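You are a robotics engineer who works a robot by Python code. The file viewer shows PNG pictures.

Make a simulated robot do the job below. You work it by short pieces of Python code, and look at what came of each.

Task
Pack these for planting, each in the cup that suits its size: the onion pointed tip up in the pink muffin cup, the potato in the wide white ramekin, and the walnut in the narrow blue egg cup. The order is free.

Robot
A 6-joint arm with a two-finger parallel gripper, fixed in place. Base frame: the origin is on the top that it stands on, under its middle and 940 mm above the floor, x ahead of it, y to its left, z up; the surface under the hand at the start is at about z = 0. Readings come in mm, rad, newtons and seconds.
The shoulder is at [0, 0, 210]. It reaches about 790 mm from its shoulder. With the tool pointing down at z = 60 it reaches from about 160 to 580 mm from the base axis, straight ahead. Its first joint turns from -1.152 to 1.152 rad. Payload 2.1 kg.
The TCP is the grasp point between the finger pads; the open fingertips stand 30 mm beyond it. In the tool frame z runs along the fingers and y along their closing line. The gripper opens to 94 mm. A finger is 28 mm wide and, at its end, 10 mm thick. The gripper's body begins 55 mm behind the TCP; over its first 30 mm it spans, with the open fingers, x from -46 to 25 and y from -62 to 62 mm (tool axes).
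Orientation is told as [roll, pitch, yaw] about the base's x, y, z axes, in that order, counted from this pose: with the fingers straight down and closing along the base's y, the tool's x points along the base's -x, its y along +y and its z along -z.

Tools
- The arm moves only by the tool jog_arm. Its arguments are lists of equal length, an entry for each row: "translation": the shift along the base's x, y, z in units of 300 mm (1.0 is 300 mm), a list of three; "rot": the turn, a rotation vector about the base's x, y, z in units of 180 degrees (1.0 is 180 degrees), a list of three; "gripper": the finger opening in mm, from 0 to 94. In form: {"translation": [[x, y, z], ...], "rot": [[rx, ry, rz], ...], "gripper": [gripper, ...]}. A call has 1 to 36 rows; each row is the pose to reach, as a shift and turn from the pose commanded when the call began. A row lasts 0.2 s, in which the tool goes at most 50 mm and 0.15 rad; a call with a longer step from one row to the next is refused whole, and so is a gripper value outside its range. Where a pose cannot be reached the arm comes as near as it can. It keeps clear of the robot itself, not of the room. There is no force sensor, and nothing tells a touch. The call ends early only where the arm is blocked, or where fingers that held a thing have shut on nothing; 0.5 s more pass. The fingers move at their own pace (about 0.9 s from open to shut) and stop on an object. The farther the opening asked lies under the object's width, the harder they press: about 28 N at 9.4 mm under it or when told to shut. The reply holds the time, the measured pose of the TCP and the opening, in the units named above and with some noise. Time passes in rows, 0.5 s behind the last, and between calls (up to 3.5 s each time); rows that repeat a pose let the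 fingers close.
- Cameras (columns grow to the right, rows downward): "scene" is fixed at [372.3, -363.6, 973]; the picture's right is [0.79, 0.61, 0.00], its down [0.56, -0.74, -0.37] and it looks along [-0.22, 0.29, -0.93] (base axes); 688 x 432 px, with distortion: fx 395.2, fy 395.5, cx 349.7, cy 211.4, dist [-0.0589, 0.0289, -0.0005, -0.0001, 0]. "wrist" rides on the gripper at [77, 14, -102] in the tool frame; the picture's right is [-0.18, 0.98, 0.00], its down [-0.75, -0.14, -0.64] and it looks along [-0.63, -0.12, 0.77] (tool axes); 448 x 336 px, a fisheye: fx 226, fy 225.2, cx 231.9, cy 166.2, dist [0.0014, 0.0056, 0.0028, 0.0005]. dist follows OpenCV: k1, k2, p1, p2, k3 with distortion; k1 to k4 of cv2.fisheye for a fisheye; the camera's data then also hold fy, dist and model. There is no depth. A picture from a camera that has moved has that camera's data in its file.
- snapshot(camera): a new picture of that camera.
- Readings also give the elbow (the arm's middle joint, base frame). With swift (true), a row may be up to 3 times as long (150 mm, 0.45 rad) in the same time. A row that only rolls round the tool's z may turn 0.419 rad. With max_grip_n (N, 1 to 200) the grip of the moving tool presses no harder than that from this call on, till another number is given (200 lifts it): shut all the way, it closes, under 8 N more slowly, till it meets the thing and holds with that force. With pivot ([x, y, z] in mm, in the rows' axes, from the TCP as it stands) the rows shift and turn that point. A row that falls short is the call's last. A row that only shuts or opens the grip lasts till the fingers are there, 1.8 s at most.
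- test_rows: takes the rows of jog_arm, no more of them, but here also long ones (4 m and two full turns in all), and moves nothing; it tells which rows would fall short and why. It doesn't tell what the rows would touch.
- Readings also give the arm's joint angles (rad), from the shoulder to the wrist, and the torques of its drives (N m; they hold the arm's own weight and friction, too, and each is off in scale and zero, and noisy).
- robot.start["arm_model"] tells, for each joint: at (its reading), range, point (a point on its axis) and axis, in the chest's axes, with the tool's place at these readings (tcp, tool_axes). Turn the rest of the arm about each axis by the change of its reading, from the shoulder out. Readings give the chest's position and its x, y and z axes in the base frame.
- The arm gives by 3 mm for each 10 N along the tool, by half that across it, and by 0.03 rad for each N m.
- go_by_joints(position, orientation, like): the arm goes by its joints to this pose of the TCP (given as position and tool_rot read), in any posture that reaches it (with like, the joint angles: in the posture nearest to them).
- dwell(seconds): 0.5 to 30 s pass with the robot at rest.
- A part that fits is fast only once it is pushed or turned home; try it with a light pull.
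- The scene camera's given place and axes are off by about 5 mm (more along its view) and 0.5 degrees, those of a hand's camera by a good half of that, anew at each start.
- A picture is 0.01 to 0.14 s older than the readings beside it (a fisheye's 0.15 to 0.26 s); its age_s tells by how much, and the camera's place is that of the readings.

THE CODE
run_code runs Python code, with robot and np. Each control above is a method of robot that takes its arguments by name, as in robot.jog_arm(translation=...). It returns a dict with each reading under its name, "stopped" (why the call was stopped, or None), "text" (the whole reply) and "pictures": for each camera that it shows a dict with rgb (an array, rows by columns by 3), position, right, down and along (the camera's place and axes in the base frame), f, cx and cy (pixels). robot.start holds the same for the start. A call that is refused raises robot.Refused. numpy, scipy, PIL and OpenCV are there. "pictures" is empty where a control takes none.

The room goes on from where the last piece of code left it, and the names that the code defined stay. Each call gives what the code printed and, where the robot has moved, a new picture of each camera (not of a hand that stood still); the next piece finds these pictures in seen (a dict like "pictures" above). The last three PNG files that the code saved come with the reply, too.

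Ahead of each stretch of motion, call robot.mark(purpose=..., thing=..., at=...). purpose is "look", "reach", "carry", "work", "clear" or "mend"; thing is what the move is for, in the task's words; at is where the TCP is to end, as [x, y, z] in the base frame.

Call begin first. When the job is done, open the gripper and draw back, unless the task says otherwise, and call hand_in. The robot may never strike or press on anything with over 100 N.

Request:
begin()

```text
The code runs in /workdir/runs/start0.
t: 0.0
position: [283.1, -216.2, 306.9]
tool_rot: [-0.001, -0.003, -0.002]
gripper_width: 94.0
joint angles: [0.651, 0.04, 0.0, 1.4, 0.002, 1.569, -0.651]
joint torques: [0.2, -6.29, -0.11, -6.37, 0.06, 0.04, -0.01]
elbow: [7.0, -8.4, 460.1]
chest position: [0.4, -0.1, 210.3]
chest axes: [[1.0, -0.0004, 0.0], [0.0004, 1.0, 0.0], [0.0, 0.0, 1.0]]
at 0 s; pictures: scene, wrist
```

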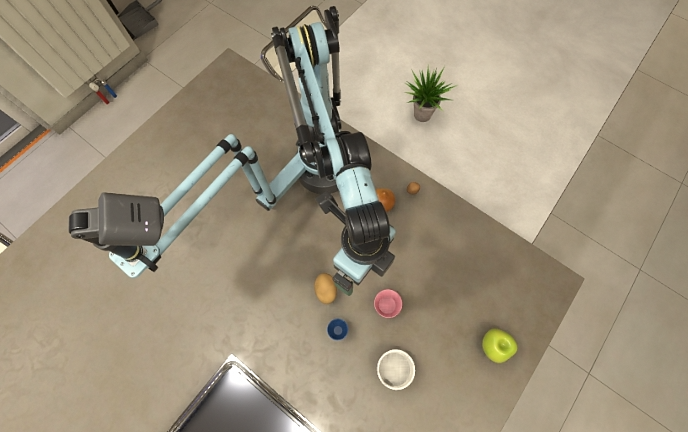

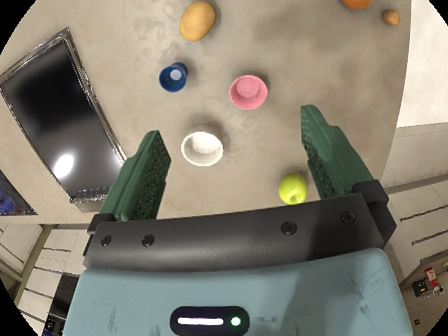

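```python
import cv2, json
from PIL import Image
s=robot.start
for k,v in s.items():
    if k!='pictures': print(k, v)
for c,p in s['pictures'].items():
    print(c,{k:(v if k!='rgb' else v.shape) for k,v in p.items()})
def crop(p,box,sc,name):
    im=Image.fromarray(p['rgb']).crop(box)
    im=im.resize((im.width*sc,im.height*sc),Image.LANCZOS); im.save(name)
crop(s['pictures']['scene'],(290,160,450,400),5,'a.png')
crop(s['pictures']['wrist'],(130,0,448,200),4,'b.png')
```

```text
stopped None
text t: 0.0
position: [283.1, -216.2, 306.9]
tool_rot: [-0.001, -0.003, -0.002]
gripper_width: 94.0
joint angles: [0.651, 0.04, 0.0, 1.4, 0.002, 1.569, -0.651]
joint torques: [0.2, -6.29, -0.11, -6.37, 0.06, 0.04, -0.01]
elbow: [7.0, -8.4, 460.1]
chest position: [0.4, -0.1, 210.3]
chest axes: [[1.0, -0.0004, 0.0], [0.0004, 1.0, 0.0], [0.0, 0.0, 1.0]]
t 0.0
position [283.1, -216.2, 306.9]
tool_rot [-0.001, -0.003, -0.002]
gripper_width 94.0
joint angles [0.651, 0.04, 0.0, 1.4, 0.002, 1.569, -0.651]
joint torques [0.2, -6.29, -0.11, -6.37, 0.06, 0.04, -0.01]
elbow [7.0, -8.4, 460.1]
chest position [0.4, -0.1, 210.3]
chest axes [[1.0, -0.0004, 0.0], [0.0004, 1.0, 0.0], [0.0, 0.0, 1.0]]
arm_model {'at': [0.65153, 0.03979, 0.0, 1.39906, 0.00087, 1.5694, -0.65188], 'range': [[-1.11701, 1.11701], [-0.90757, 1.46608], [0.0, 0.0], [0.48869, 2.9147], [-2.86234, 2.86234], [-2.00713, 2.00713], [-3.00197, 3.00197]], 'point': [[0.0, 0.0, -110.0], [0.0, 0.0, 0.0], [2.4, -1.8, 75.0], [7.9, -6.0, 249.8], [203.8, -155.4, 292.5], [283.3, -216.0, 292.5], [283.4, -216.1, 231.5]], 'axis': [[0.0, 0.0, -1.0], [0.0, 0.0, 0.0], [0.0, 0.0, 0.0], [0.0, 0.0, 0.0], [0.7952, -0.6064, 0.0], [0.6064, 0.7952, 0.0009], [0.0017, -0.0002, -1.0]], 'slides': [False, False, False, False, False, False, False], 'tcp': [283.6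, -216.1, 96.5], 'tool_axes': [[-1.0, -0.0003, -0.0017], [-0.0003, 1.0, -0.0002], [0.0017, -0.0002, -1.0]]}
scene {'position': array([ 372.3, -363.6,  973. ]), 'right': array([0.7945, 0.6073, 0.    ]), 'down': array([ 0.5648, -0.7389, -0.3675]), 'along': array([-0.2232,  0.292 , -0.93  ]), 'f': 395.2, 'cx': 349.7, 'cy': 211.4, 'fy': 395.5, 'dist': array([-0.0589,  0.0289, -0.0005, -0.0001,  0.    ]), 'model': 'radial', 'age_s': 0.067, 'rgb': (432, 688, 3)}
wrist {'position': array([ 206.1, -201.4,  408.6]), 'right': array([1.853e-01, 9.827e-01, 8.000e-04]), 'down': array([ 0.7525, -0.1424,  0.643 ]), 'along': array([ 0.632 , -0.1186, -0.7658]), 'f': 226.0, 'cx': 231.9, 'cy': 166.2, 'fy': 225.2, 'dist': array([0.0014, 0.0056, 0.0028, 0.0005]), 'model': 'fisheye', 'age_s': 0.236, 'rgb': (336, 448, 3)}
at 0 s; pictures: a.png, b.png
```

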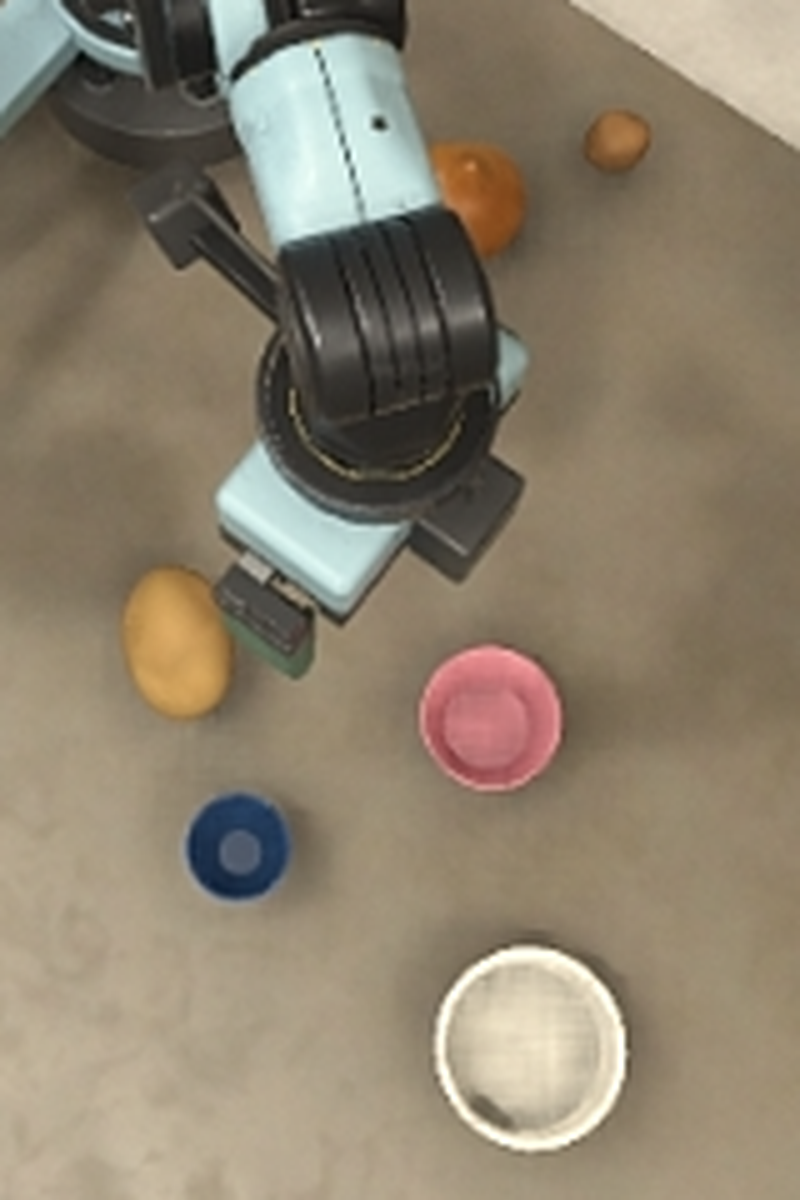

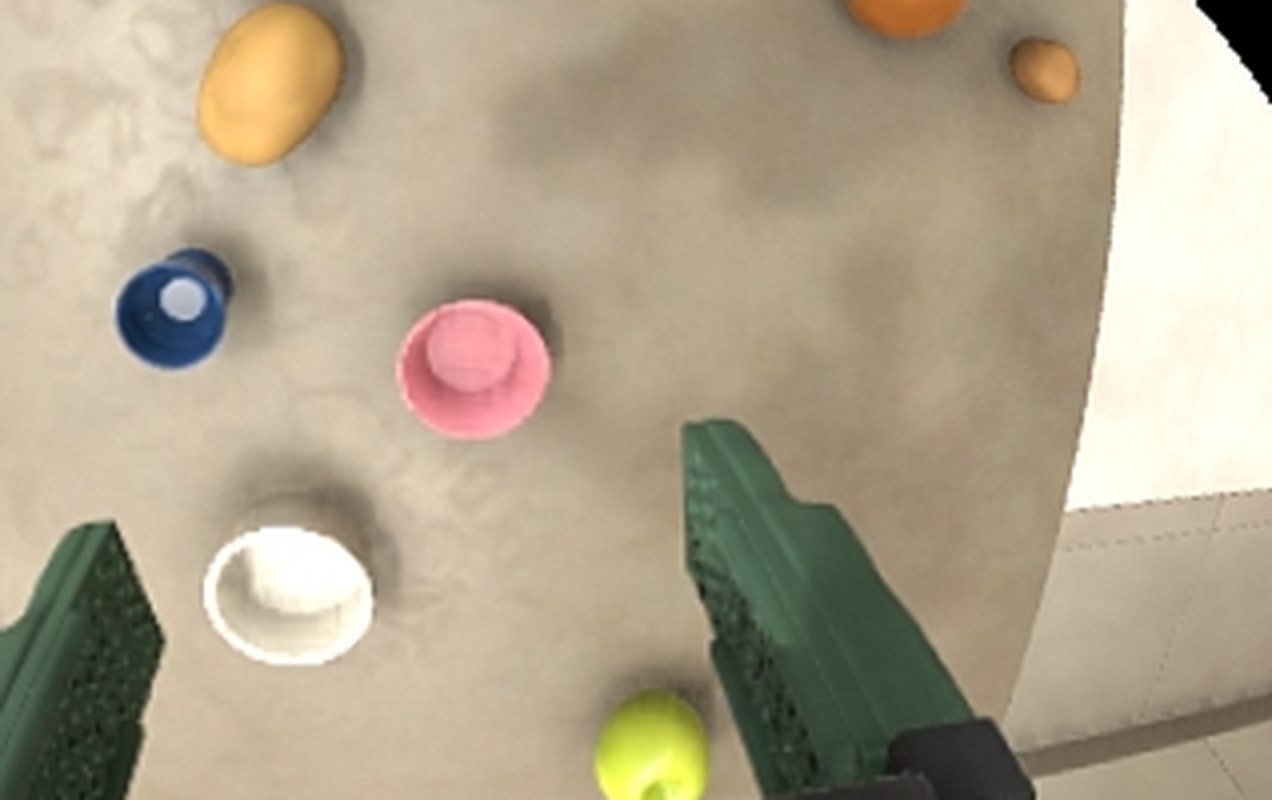

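```python
from scipy.spatial.transform import Rotation as Rot
from scipy.optimize import least_squares
def K(p): return np.array([[p['f'],0,p['cx']],[0,p['fy'],p['cy']],[0,0,1.]])
def Rc(p):
    R=np.array([p['right'],p['down'],p['along']],float).T
    u,_,vt=np.linalg.svd(R); return u@vt
def rays(p,uv):
    uv=np.array(uv,float).reshape(-1,1,2)
    if p['model']=='fisheye':
        x=(uv[:,0,0]-p['cx'])/p['f']; y=(uv[:,0,1]-p['cy'])/p['fy']
        rd=np.hypot(x,y); th=rd.copy(); k=p['dist']
        for i in range(20):
            th=th-(th*(1+k[0]*th**2+k[1]*th**4+k[2]*th**6+k[3]*th**8)-rd)/(1+3*k[0]*th**2+5*k[1]*th**4+7*k[2]*th**6+9*k[3]*th**8)
        d=np.c_[np.sin(th)*x/np.maximum(rd,1e-9),np.sin(th)*y/np.maximum(rd,1e-9),np.cos(th)]
    else:
        n=cv2.undistortPoints(uv,K(p),np.array(p['dist'])).reshape(-1,2)
        d=np.c_[n,np.ones(len(n))]; d/=np.linalg.norm(d,axis=1)[:,None]
    return d@Rc(p).T
def proj(p,X):
    X=np.array(X,float).reshape(-1,3); c=(X-p['position'])@Rc(p)
    if p['model']=='fisheye':
        r=np.hypot(c[:,0],c[:,1]); th=np.arctan2(r,c[:,2]); k=p['dist']
        td=th*(1+k[0]*th**2+k[1]*th**4+k[2]*th**6+k[3]*th**8)
        return np.c_[p['cx']+p['f']*td*c[:,0]/r,p['cy']+p['fy']*td*c[:,1]/r]
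    return cv2.projectPoints(c.reshape(-1,1,3),np.zeros(3),np.zeros(3),K(p),np.array(p['dist']))[0].reshape(-1,2)
def onz(p,uv,z):
    d=rays(p,uv); o=np.array(p['position']); return o+d*((z-o[2])/d[:,2])[:,None]
def tri(obs):
    A=np.zeros((3,3)); b=np.zeros(3)
    for p,uv in obs:
        d=rays(p,uv)[0]; M=np.eye(3)-np.outer(d,d); A+=M; b+=M@p['position']
    X=np.linalg.solve(A,b)
    return X.round(1),[ (proj(p,X)[0]-uv).round(1) for p,uv in obs]
np.set_printoptions(suppress=True,precision=2)
S0=s['pictures']['scene']; W0=s['pictures']['wrist']
sa=lambda x,y:(290+x/5-.5,160+y/5-.5)
wa=lambda x,y:(130+x/4-.5,y/4-.5)
for n,a,b in [('potato',(178,642),(270,84)),('walnut',(617,141),(1045,70)),('pink rim',(491,717),(474,368)),('pink bottom',(485,724),(472,349)),('blue rim',(238,847),(171,315)),('blue bottom',(240,852),(183,298)),('white rim',(531,1047),(289,595))]:
    print(n,tri([(S0,sa(*a)),(W0,wa(*b))]))
print('onion',onz(S0,sa(470,198),28), onz(S0,sa(472,165),60))
sc=[robot.snapshot(camera='scene') for i in range(6)]
print(sc[0].keys())
```

```text
potato (array([ 215.4, -259. ,   19.1]), [array([-0.7, -0. ]), array([0.8, 0.6])])
walnut (array([232.9, 100.5,   2.3]), [array([-0.1, -0.3]), array([-0.3,  0.2])])
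pink rim (array([ 357.2, -198.3,   24.4]), [array([-0.7,  0.4]), array([1.1, 0.3])])
pink bottom (array([ 356.7, -198. ,    0.1]), [array([-0.5,  0.3]), array([0.8, 0.2])])
blue rim (array([ 299.4, -318.8,   44.9]), [array([-0.9,  0.1]), array([1. , 0.6])])
blue bottom (array([ 299.4, -318.9,   20.2]), [array([-1. ,  0.1]), array([1.1, 0.7])])
white rim (array([ 455.7, -308.2,   37.3]), [array([-1. ,  0.4]), array([1.1, 0.4])])
onion [[194.55  13.89  28.  ]] [[190.79  16.52  60.  ]]
dict_keys(['stopped', 'text', 'taken', 'pictures'])
at 0 s; pictures: none, as the robot has not moved
```

```python
def snap(cam,n=6):
    ps=[robot.snapshot(camera=cam)['pictures'][cam] for i in range(n)]
    p=dict(ps[-1]); p['rgb']=np.mean([q['rgb'].astype(float) for q in ps],0).round().astype(np.uint8)
    for k in ['position','right','down','along']: p[k]=np.mean([q[k] for q in ps],0)
    return p
S0=snap('scene',10); W0=snap('wrist',10)
print({k:v for k,v in W0.items() if k!='rgb'})
def tiles(lst,name,half=20,sc=10,cols=3):
    n=len(lst); rows=(n+cols-1)//cols; w=2*half*sc
    out=Image.new('RGB',(w*cols,w*rows))
    for i,(p,(u,v)) in enumerate(lst):
        im=Image.fromarray(p['rgb']).crop((u-half,v-half,u+half,v+half)).resize((w,w),Image.BICUBIC)
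        out.paste(im,((i%cols)*w,(i//cols)*w))
    out.save(name)
tiles([(S0,(385,199)),(S0,(413,188)),(S0,(325,288)),(S0,(388,303)),(S0,(338,329)),(S0,(396,369))],'a.png',22,10)
tiles([(W0,(357,20)),(W0,(391,20)),(W0,(197,22)),(W0,(248,92)),(W0,(173,77)),(W0,(202,146))],'b.png',25,9)
```

```text
{'position': array([ 206.1, -201.4,  408.6]), 'right': array([0.19, 0.98, 0.  ]), 'down': array([ 0.75, -0.14,  0.64]), 'along': array([ 0.63, -0.12, -0.77]), 'f': 226.0, 'cx': 231.9, 'cy': 166.2, 'fy': 225.2, 'dist': array([0.  , 0.01, 0.  , 0.  ]), 'model': 'fisheye', 'age_s': 0.236}
at 0 s; pictures: a.png, b.png
```

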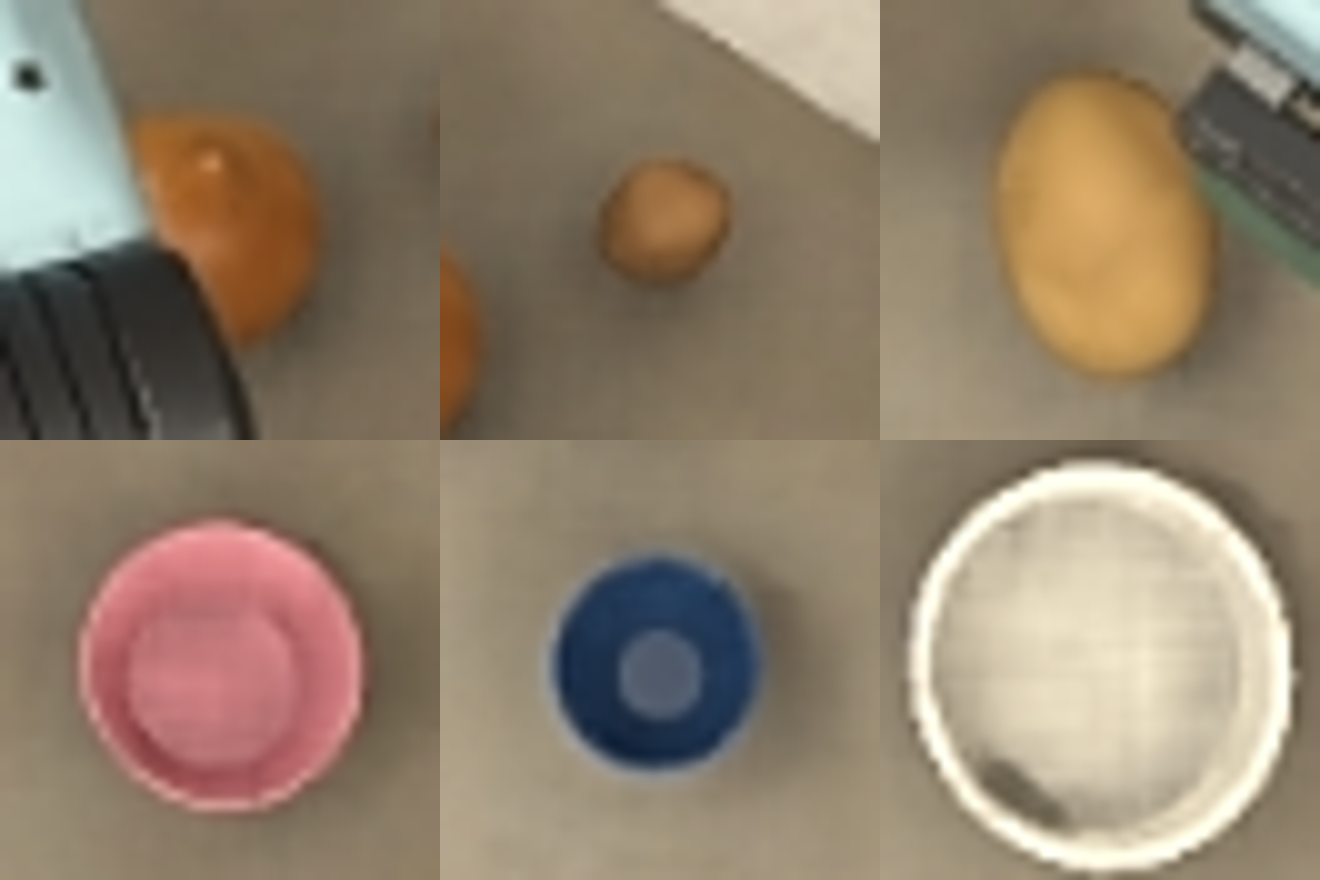

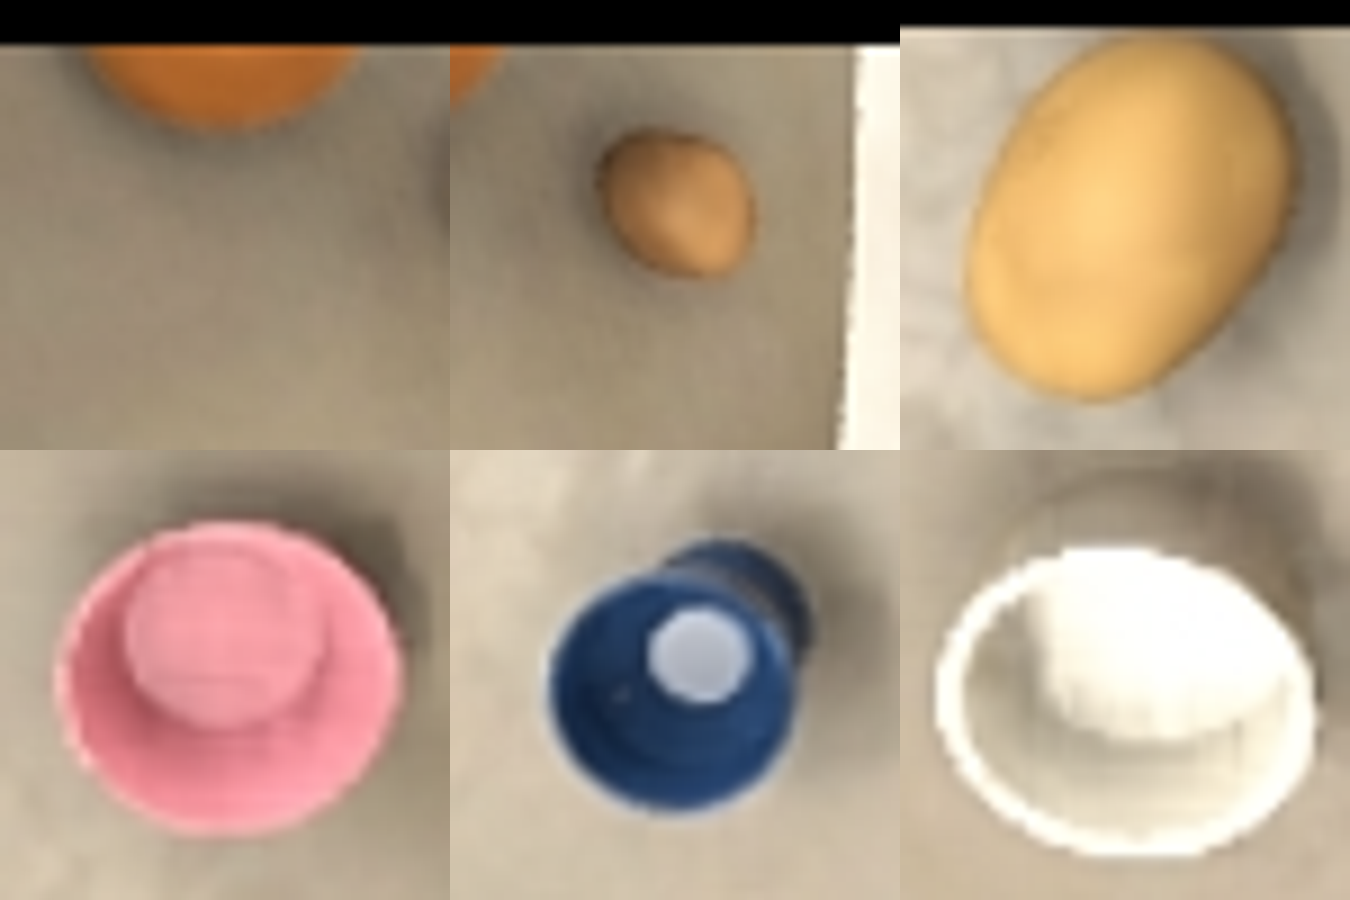

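```python
from scipy.ndimage import map_coordinates, gaussian_filter
def contour(p,c,rmin,rmax,feat,n=48,sign=-1,skip=None):
    F=feat(p['rgb'].astype(float)); pts=[]
    for a in np.linspace(0,2*np.pi,n,endpoint=False):
        if skip and skip(np.degrees(a)): continue
        r=np.arange(rmin,rmax,0.1); u=c[0]+r*np.cos(a); v=c[1]+r*np.sin(a)
        f=map_coordinates(F,[v,u],order=3,mode='nearest'); g=np.gradient(gaussian_filter(f,4))*sign
        i=np.argmax(g); 
        if 0.5<u[i]<F.shape[1]-1.5 and 0.5<v[i]<F.shape[0]-1.5: pts.append((u[i],v[i]))
    return np.array(pts)
fRB=lambda I:I[...,0]-I[...,2]
fRG=lambda I:I[...,0]-I[...,1]
fBR=lambda I:I[...,2]-I[...,0]
fL=lambda I:I.mean(2)
fS=lambda I:(I[...,0]-I[...,2])/(I[...,0]+I[...,2]+1)
C={}
C['pink']=[(S0,contour(S0,(387.7,303.2),11,18,fRG)),(W0,contour(W0,(248,92),14,23,fRG))]
C['white']=[(S0,contour(S0,(395.7,369.2),17,24,fL)),(W0,contour(W0,(201.7,148.5),15.5,25,fL))]
C['blue']=[(S0,contour(S0,(337.2,329),8,14,fBR)),(W0,contour(W0,(172.3,78.5),10,17,fBR,skip=lambda a:255<a<350))]
def fitcircle(obs,x0):
    def res(x):
        return np.concatenate([np.linalg.norm(onz(p,uv,x[2])[:,:2]-x[:2],axis=1)-x[3] for p,uv in obs])
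    r=least_squares(res,x0,loss='soft_l1',f_scale=.5); return r.x, np.std(r.fun)
def circ_z(p,uv,z):
    P=onz(p,uv,z)[:,:2]
    r=least_squares(lambda x:np.linalg.norm(P-x[:2],axis=1)-x[2],[*P.mean(0),30],loss='soft_l1',f_scale=.5); return r.x
for n,x0 in [('pink',[357,-198,25,33]),('white',[455,-308,40,43]),('blue',[299,-319,45,24])]:
    x,e=fitcircle(C[n],x0); print(n,x,e,[circ_z(p,uv,x[2]+3) for p,uv in C[n]])
C['potato']=[(S0,contour(S0,(325,288),8,19,fRB,skip=lambda a:290<a<350)),(W0,contour(W0,(197,21),12,26,fRB))]
C['walnut']=[(S0,contour(S0,(413,187.6),4,10,fS)),(W0,contour(W0,(390.8,17),5,13,fS))]
C['onion']=[(S0,contour(S0,(383,199),8,15,fS,skip=lambda a:70<a<240)),(W0,contour(W0,(356,-6),12,20,fS,skip=lambda a:not 30<a<150))]
def ell_res(x,obs):
    c=x[:3]; ax=x[3:6]; R=Rot.from_euler('z',x[6]).as_matrix(); out=[]
    for p,uv in obs:
        d=rays(p,uv)@R/ax; o=(p['position']-c)@R/ax; d/=np.linalg.norm(d,axis=1)[:,None]
        out.append((np.linalg.norm(np.cross(o,d),axis=1)-1)*ax.mean())
    return np.concatenate(out)
def fitell(obs,x0,w=0.5):
    r=least_squares(lambda x:np.r_[ell_res(x,obs),w*(x[5]-x[4]*0.95)],x0,loss='soft_l1',f_scale=.5); return r.x,np.std(r.fun)
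print('potato',fitell(C['potato'],[215,-259,22,36,25,23,-0.7]))
print('walnut',fitell(C['walnut'],[233,100,15,18,15,15,1]))
print('onion',fitell(C['onion'],[195,14,28,29,28,28,1]))
def show(lst,name,sc=8,pad=8,cols=3,W=440):
    from PIL import ImageDraw
    rows=(len(lst)+cols-1)//cols; out=Image.new('RGB',(W*cols,W*rows))
    for i,(p,uv) in enumerate(lst):
        c=((uv.max(0)+uv.min(0))/2).round().astype(int); h=int((uv.max(0)-uv.min(0)).max()/2+pad)
        im=Image.fromarray(p['rgb']).crop((c[0]-h,c[1]-h,c[0]+h,c[1]+h)).resize((W,W),Image.BICUBIC); k=W/(2*h); d=ImageDraw.Draw(im)
        for u,v in uv:
            x=(u+.5-c[0]+h)*k; y=(v+.5-c[1]+h)*k; d.ellipse((x-1.5,y-1.5,x+1.5,y+1.5),fill=(0,255,0))
        out.paste(im,((i%cols)*W,(i//cols)*W))
    out.save(name)
show(sum(C.values(),[]),'a.png',cols=4,W=330)
```

```text
pink [ 357.76 -198.35   26.65   33.53] 1.2044649600285982 [array([ 358.42, -197.5 ,   33.14]), array([ 355.86, -200.02,   33.39])]
white [ 455.6  -307.76   41.95   42.55] 1.615299312178245 [array([ 456.15, -306.75,   42.05]), array([ 452.23, -309.36,   42.67])]
blue [ 300.55 -318.29   47.46   24.02] 1.7144528381501476 [array([ 301.6 , -317.77,   23.9 ]), array([ 297.4 , -319.41,   23.65])]
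potato (array([ 216.83, -259.62,   39.98,   28.15,  -14.43,  -13.71,   -0.57]), np.float64(2.0714466302713417e-10))
walnut (array([233.23, 100.28,   3.16,  19.28,  16.29,  16.06,   1.29]), np.float64(0.7816111000752087))
onion (array([188.63,  23.3 ,  -1.66,  32.53,  31.45,  29.72,   2.58]), np.float64(0.7238214461276462))
at 0 s; pictures: a.png
```

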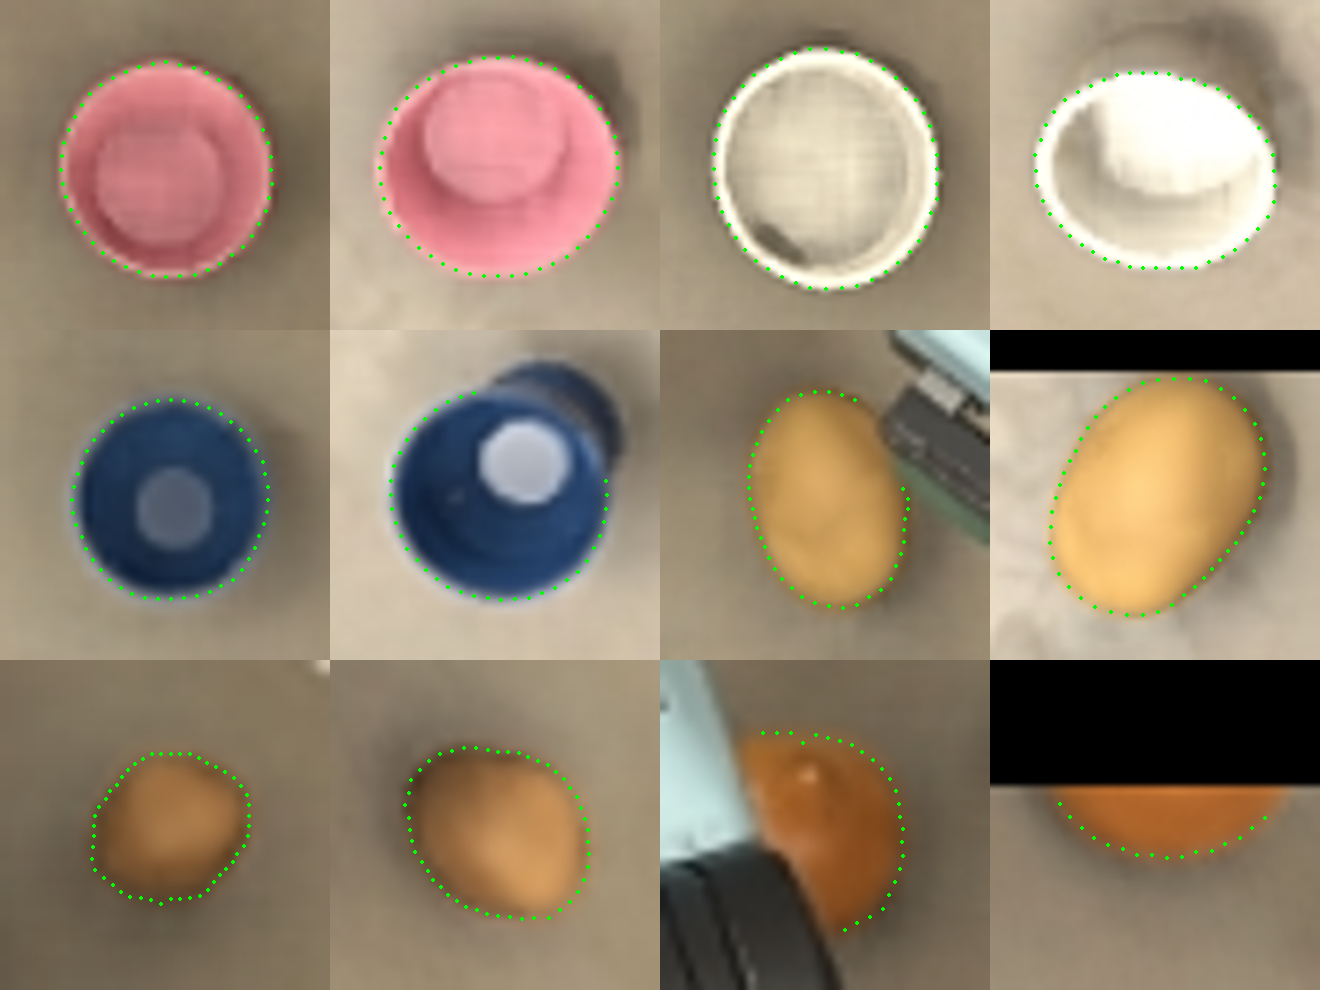

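```python
def ell_res(x,obs,k=25):
    c=x[:3]; ax=x[3:6]; R=Rot.from_euler('z',x[6]).as_matrix(); out=[]
    for p,uv in obs:
        d=rays(p,uv)@R/ax; o=(p['position']-c)@R/ax; d/=np.linalg.norm(d,axis=1)[:,None]
        out.append((np.linalg.norm(np.cross(o,d),axis=1)-1)*k)
    return np.concatenate(out)
print('potato',fitell(C['potato'],[215,-259,22,36,25,23,-0.7]))
for o in C['potato']:
    r=least_squares(lambda x:np.r_[ell_res(x,[o]),x[2]-22,x[5]-22],[215,-259,22,36,25,23,-0.7]); print(r.x,np.std(r.fun))
for o in C['walnut']:
    r=least_squares(lambda x:np.r_[ell_res(x,[o]),x[2]-15,x[5]-15],[233,100,15,18,15,15,1.2]); print(r.x,np.std(r.fun))
for z in (0,200,400,600): print(z,onz(S0,[(160,220),(130,262),(240,150),(265,203)],z).round().tolist())
R0=np.diag([-1.,1,-1])
def Rtool(rpy): return Rot.from_euler('xyz',rpy).as_matrix()@R0
cur={'p':np.array([283.4,-216.1,306.7]),'R':Rot.from_euler('xyz',[0,0,0]),'g':94.}
from scipy.interpolate import PchipInterpolator
def plan(wps,v=40,w=0.12,blend=25):
    # wps: list of (pos, rpy or None, grip or None); smooth corner-rounded path with ease in/out
    P=[cur['p']]; Rs=[cur['R']]; G=[cur['g']]
    for p,r,g in wps:
        P.append(np.array(p,float)); Rs.append(Rs[-1] if r is None else (r if isinstance(r,Rot) else Rot.from_euler('xyz',r))); G.append(G[-1] if g is None else g)
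    V=np.array([np.r_[p-cur['p'],(R*cur['R'].inv()).as_rotvec(),g] for p,R,g in zip(P,Rs,G)])
    L=np.array([max(np.linalg.norm(V[i+1,:3]-V[i,:3]),np.linalg.norm(V[i+1,3:6]-V[i,3:6])/w*v,1e-3) for i in range(len(V)-1)])
    pts=[V[0]]
    for i in range(1,len(V)-1):
        b0=min(blend,L[i-1]/2)/L[i-1]; b1=min(blend,L[i]/2)/L[i]
        A=V[i]+(V[i-1]-V[i])*b0; B=V[i]+(V[i+1]-V[i])*b1
        for t in np.linspace(0,1,12): pts.append((1-t)**2*A+2*t*(1-t)*V[i]+t*t*B)
    pts.append(V[-1]); pts=np.array(pts)
    ds=np.maximum(np.linalg.norm(np.diff(pts[:,:3],axis=0),axis=1),np.linalg.norm(np.diff(pts[:,3:6],axis=0),axis=1)/w*v)
    S=np.r_[0,np.cumsum(ds+1e-9)]
    n=2
    while True:
        k=np.arange(n); sp=np.minimum(1,np.minimum((k+.7)/2.7,(n-k-.4)/3.2))
        if sp.sum()*v>=S[-1]: break
        n+=1
    ss=np.cumsum(sp)/sp.sum()*S[-1]
    rows=np.array([np.interp(ss,S,pts[:,j]) for j in range(7)]).T
    return dict(translation=(rows[:,:3]/300).tolist(),rot=(rows[:,3:6]/np.pi).tolist(),gripper=np.clip(rows[:,6],0,94).tolist()),(P[-1],Rs[-1],G[-1])
def go(wps,v=40,w=0.12,blend=25,**kw):
    a,(p,R,g)=plan(wps,v,w,blend)
    r=robot.jog_arm(**a,**kw)
    cur.update(p=p,R=R,g=g)
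    print(len(a['gripper']),'rows',r['stopped'],r['position'],r['tool_rot'],r['gripper_width'],r['joint angles'],r['joint torques'])
    return r
def test(wps,**kw):
    a,_=plan(wps,**kw); print(len(a['gripper']),robot.test_rows(**a)['text'])
test([((215,-259,125),(0,0,-0.7),80),((215,-259,45),None,None)])
test([((455,-308,125),(0,0,-0.7),80),((455,-308,50),None,None)])
test([((195,14,150),(0,0,0),80),((195,14,45),None,None)])
test([((235,95,150),(0,0,1.2),80),((235,95,35),None,None)])
```

```text
potato (array([ 215.57, -259.68,   22.92,   36.36,   26.39,   25.58,   -0.68]), np.float64(1.2928086603630136))
[ 217.16 -258.66   22.     36.75   25.73   22.     -0.7 ] 0.31353436783731053
[ 214.11 -260.29   22.     36.44   26.45   22.     -0.72] 0.49131089036518194
[235.47  93.82  15.    18.8   16.12  15.01   1.33] 0.6634281905484757
[231.98  92.28  15.    19.09  16.    15.01   1.29] 0.577683613486654
0 [[-247.0, -384.0, -0.0], [-223.0, -510.0, 0.0], [-222.0, -98.0, -0.0], [-56.0, -177.0, 0.0]]
200 [[-119.0, -380.0, 200.0], [-101.0, -480.0, 200.0], [-100.0, -153.0, 200.0], [32.0, -215.0, 200.0]]
400 [[8.0, -375.0, 400.0], [21.0, -450.0, 400.0], [22.0, -207.0, 400.0], [120.0, -253.0, 400.0]]
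600 [[135.0, -371.0, 600.0], [144.0, -420.0, 600.0], [144.0, -262.0, 600.0], [208.0, -292.0, 600.0]]
11 every row is in reach
12 every row is in reach
13 every row is in reach
16 every row is in reach
at 0 s; pictures: scene, wrist
```

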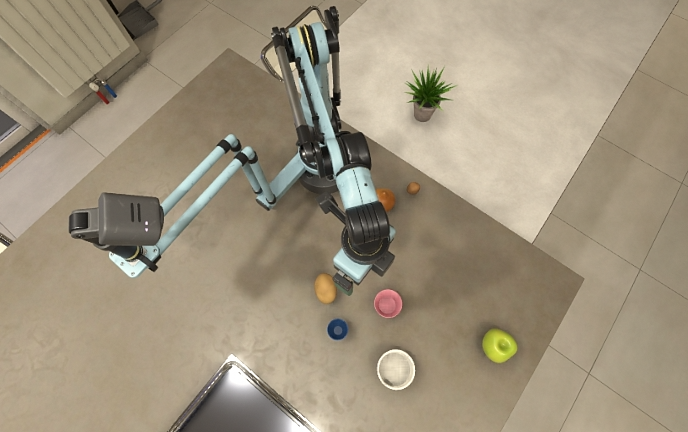

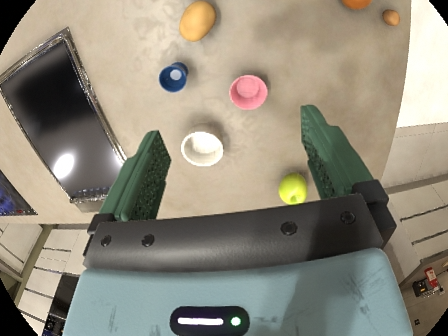

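```python
robot.mark(purpose='reach',thing='potato',at=[215,-259,50])
r=go([((215,-259.5,120),(0,0,-0.70),76)])
W1=snap('wrist',8); S1=snap('scene',8)
crop(W1,(0,0,448,336),3,'a.png')
crop(S1,(290,160,450,400),5,'b.png')
```

```text
9 rows None [216.1, -260.3, 120.1] [0.001, 0.0, -0.701] 75.8 [0.878, 0.126, 0.0, 2.173, 0.002, 1.571, -0.178] [-0.23, -6.19, -0.17, -5.13, -0.06, -0.04, -0.02]
at 2 s; pictures: scene, wrist, a.png, b.png
```

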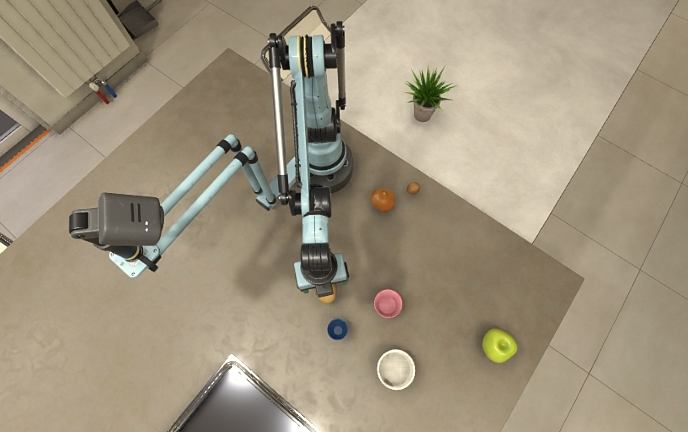

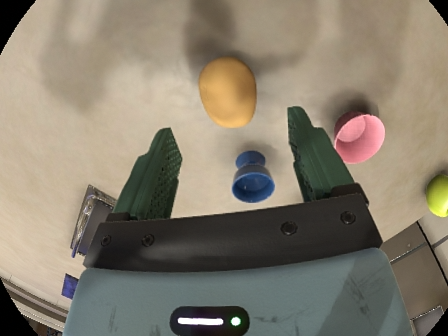

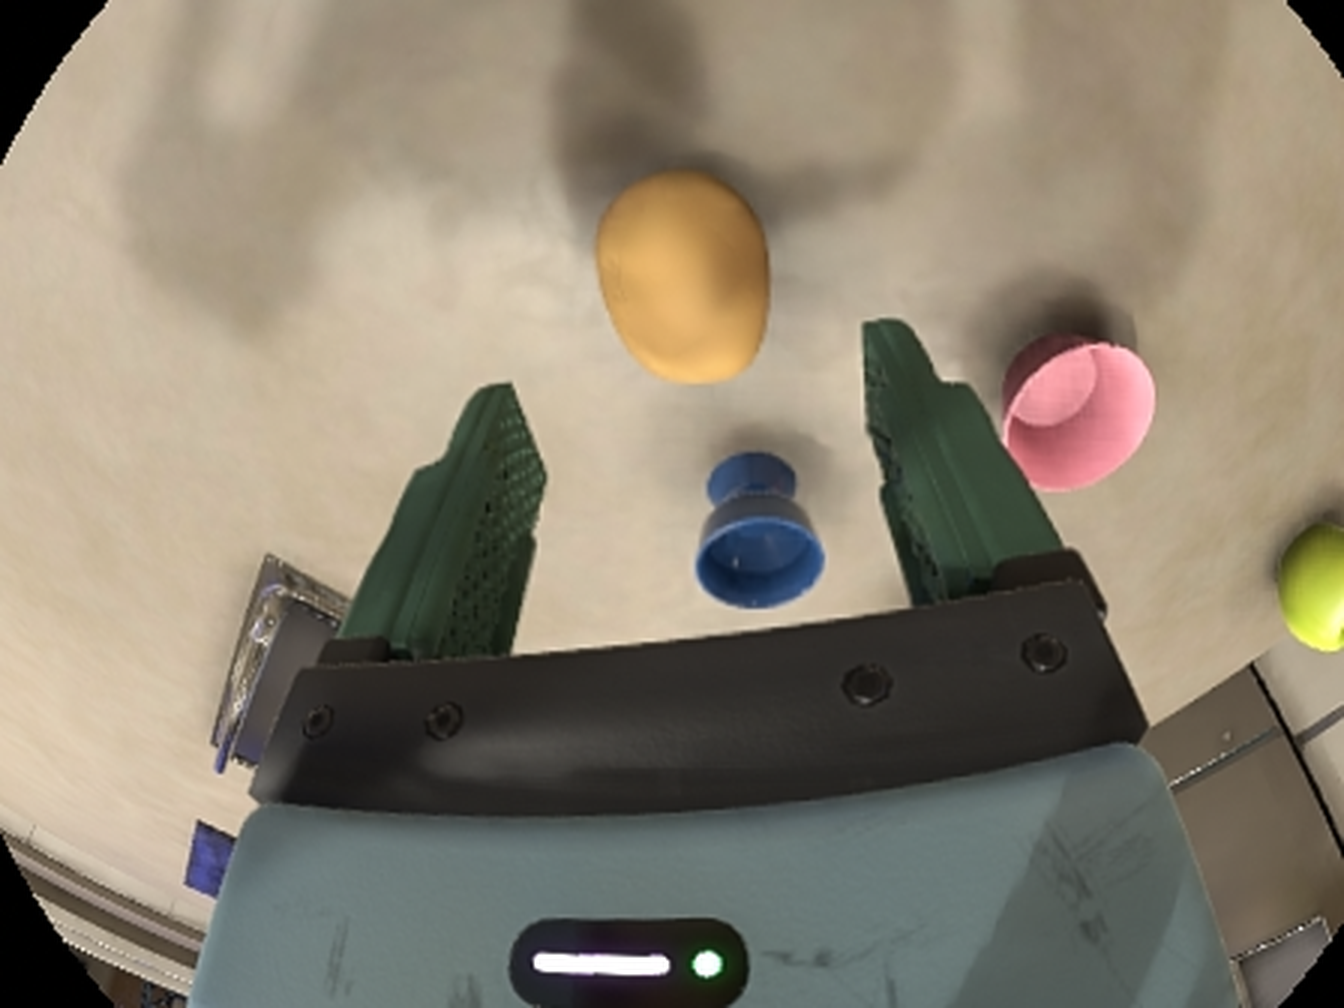

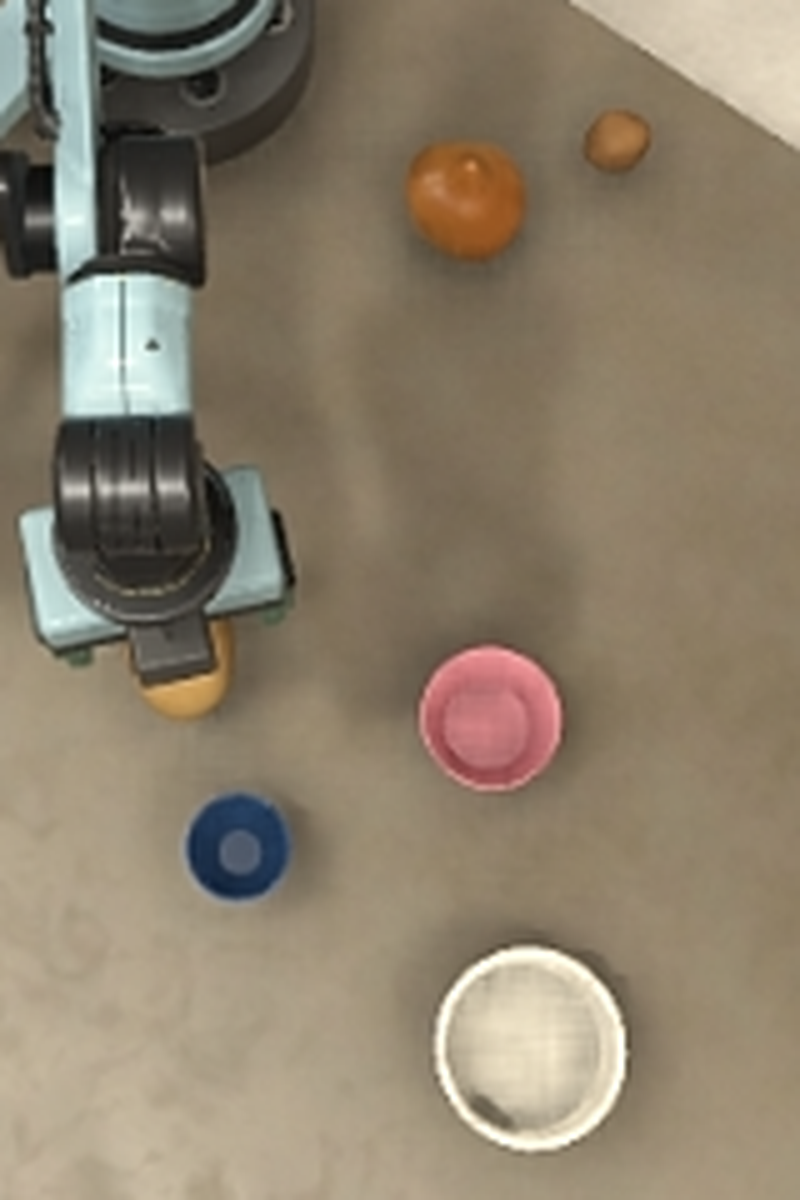

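```python
r1=r
def toolpose(r): return np.array(r['position']),Rtool(r['tool_rot'])
def zoom(p,box,sc,name,pts=None,grid=10):
    from PIL import ImageDraw
    im=Image.fromarray(p['rgb']).crop(box); im=im.resize((im.width*sc,im.height*sc),Image.BICUBIC); d=ImageDraw.Draw(im)
    for u in range((box[0]//grid+1)*grid,box[2],grid):
        x=(u+.5-box[0])*sc; d.line((x,0,x,8),fill=(255,255,0)); d.text((x+2,8),str(u),fill=(255,255,0))
    for v in range((box[1]//grid+1)*grid,box[3],grid):
        y=(v+.5-box[1])*sc; d.line((0,y,8,y),fill=(255,255,0)); d.text((10,y-4),str(v),fill=(255,255,0))
    if pts is not None:
        for u,v in pts:
            x=(u+.5-box[0])*sc; y=(v+.5-box[1])*sc; d.ellipse((x-1.5,y-1.5,x+1.5,y+1.5),fill=(255,0,0))
    im.save(name)
def fingerpts(r,p):
    t,R=toolpose(r); g=r['gripper_width']/2
    return proj(p,[t+R@np.array([x,sy*(g+o),30]) for sy in(-1,1) for x in(-14,0,14) for o in (0,10)])
zoom(W1,(140,90,320,200),8,'a.png',fingerpts(r1,W1))
zoom(W0,(140,90,320,200),8,'b.png',fingerpts(s,W0))
zoom(W1,(220,95,400,210),8,'c.png')
```

```text
at 2 s; pictures: a.png, b.png, c.png
```

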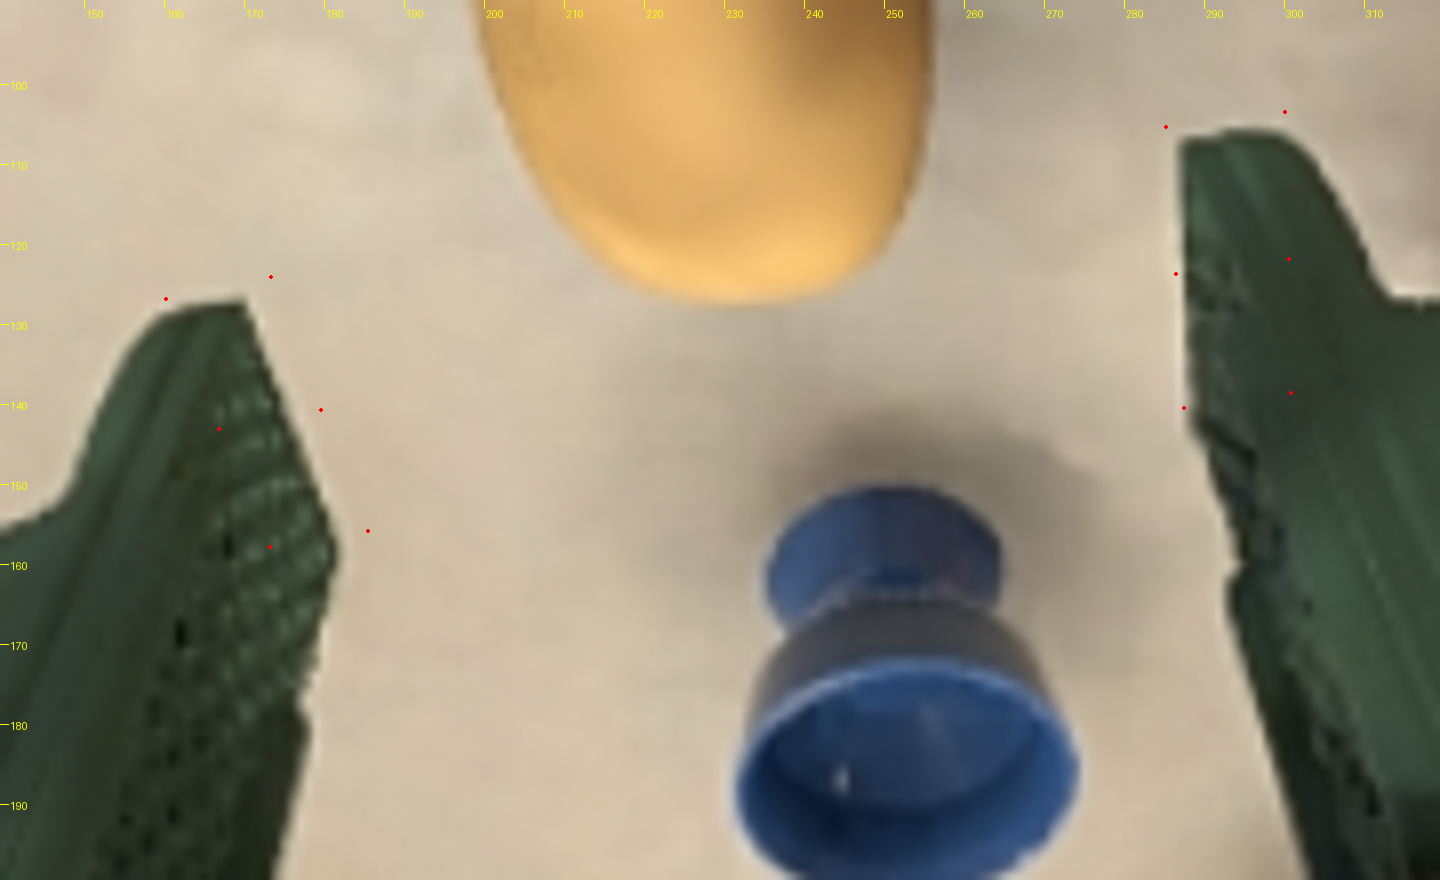

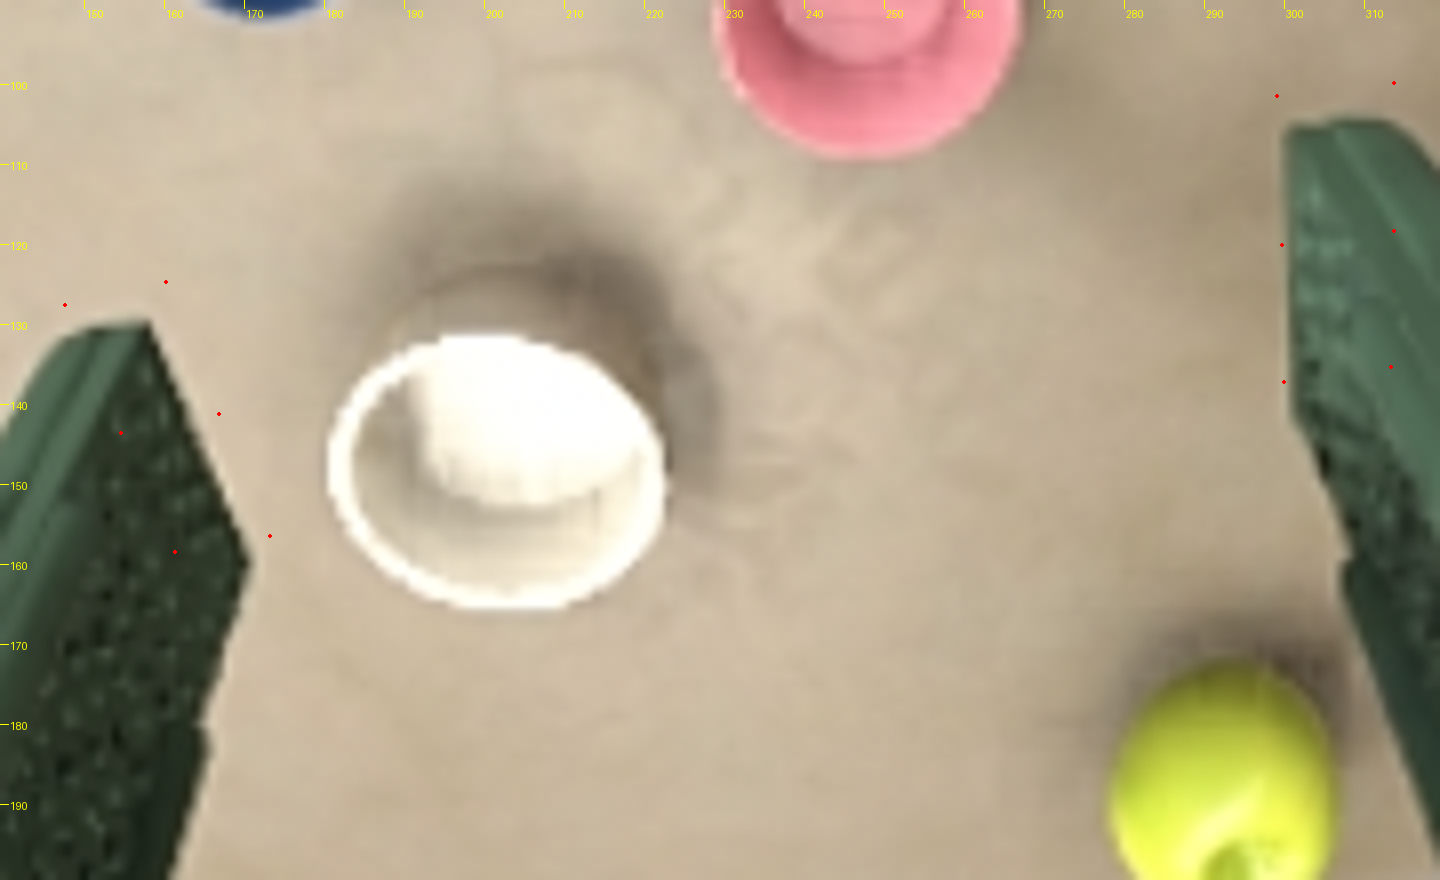

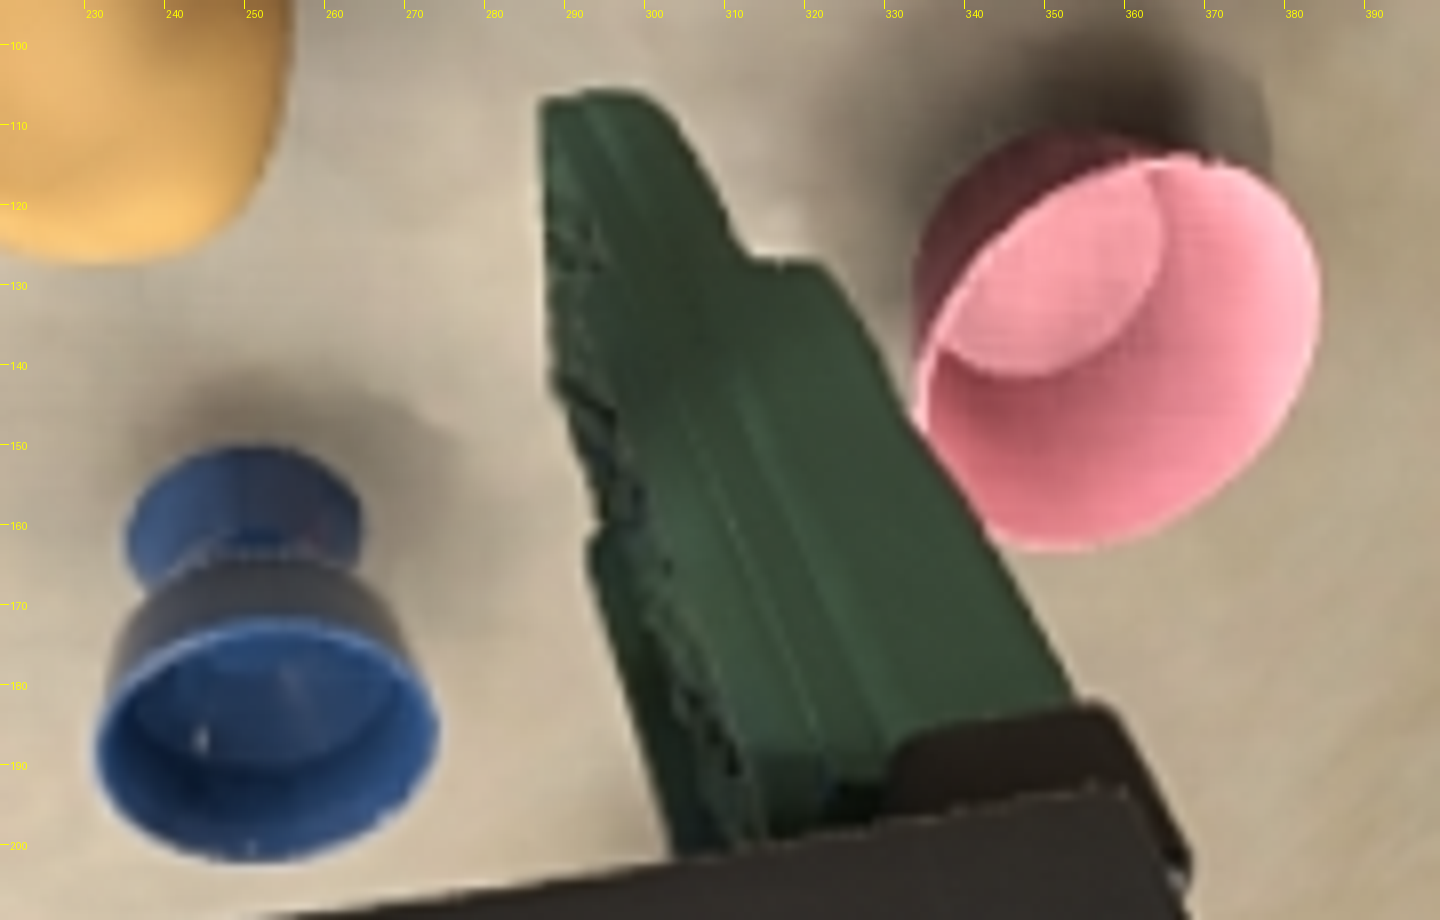

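```python
np.set_printoptions(suppress=True,precision=4)
for rr,p in [(s,W0),(r1,W1)]:
    t,R=toolpose(rr); print(R.T@(p['position']-t)); print((R.T@Rc(p)).T)
np.set_printoptions(suppress=True,precision=2)
print(robot.snapshot(camera='wrist')['text'])
za=lambda pts,box,sc:np.array([(box[0]+x/sc-.5,box[1]+y/sc-.5) for x,y in pts])
bx=(220,95)
C['potato'].append((W1,contour(W1,(227,92),22,42,fS)))
C['blue'].append((W1,za([(96,745),(104,708),(135,672),(185,638),(235,622),(280,617),(330,624),(385,650),(422,688),(439,730),(425,778),(385,822),(330,850),(255,864),(190,852),(140,826),(108,788)],bx,8)))
C['pink'].append((W1,za([(916,405),(925,350),(955,288),(1000,235),(1060,187),(1120,161),(1175,153),(1240,167),(1290,208),(1315,260),(1320,310),(1300,385),(1255,455),(1190,513),(1120,544),(1050,551),(1005,544)],bx,8)))
C['bluefoot']=[(W1,za([(128,555),(125,525),(140,490),(175,462),(215,449),(255,445),(300,453),(340,478),(360,510),(362,540)],bx,8)),
   (W0,za([(668-450,563-450),(695-450,545-450),(725-450,538-450),(760-450,547-450),(790-450,572-450),(808-450,605-450),(810-450,635-450)],(148,52),9))]
C['pinkfloor']=[(W1,za([(945,348),(980,370),(1020,376),(1070,364),(1120,326),(1152,277),(1164,228),(1155,185)],bx,8)),
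   (W0,za([(124,630-450),(135,675-450),(170,712-450),(225,729-450),(280,713-450),(315,675-450),(325,635-450)],(223,67),9)),
   (S0,za([(130,675-440),(140,720-440),(170,753-440),(210,764-440),(255,750-440),(285,718-440),(294,678-440),(283,637-440),(142,635-440)],(366,281),10))]
C['onion'][0]=(S1,contour(S1,(383,199),8,15,fS))
show([C['potato'][-1],C['onion'][0],C['blue'][-1],C['pink'][-1],*C['bluefoot'],*C['pinkfloor']],'a.png')
```

```text
[  76.724    14.544  -101.9452]
[[-0.1833  0.983  -0.0012]
 [-0.7547 -0.1415 -0.6406]
 [-0.6299 -0.1165  0.7679]]
[  78.9272   15.0116 -102.685 ]
[[-0.1846  0.9828  0.0006]
 [-0.7534 -0.1412 -0.6422]
 [-0.6311 -0.119   0.7666]]
taken
at 2 s; pictures: a.png
```

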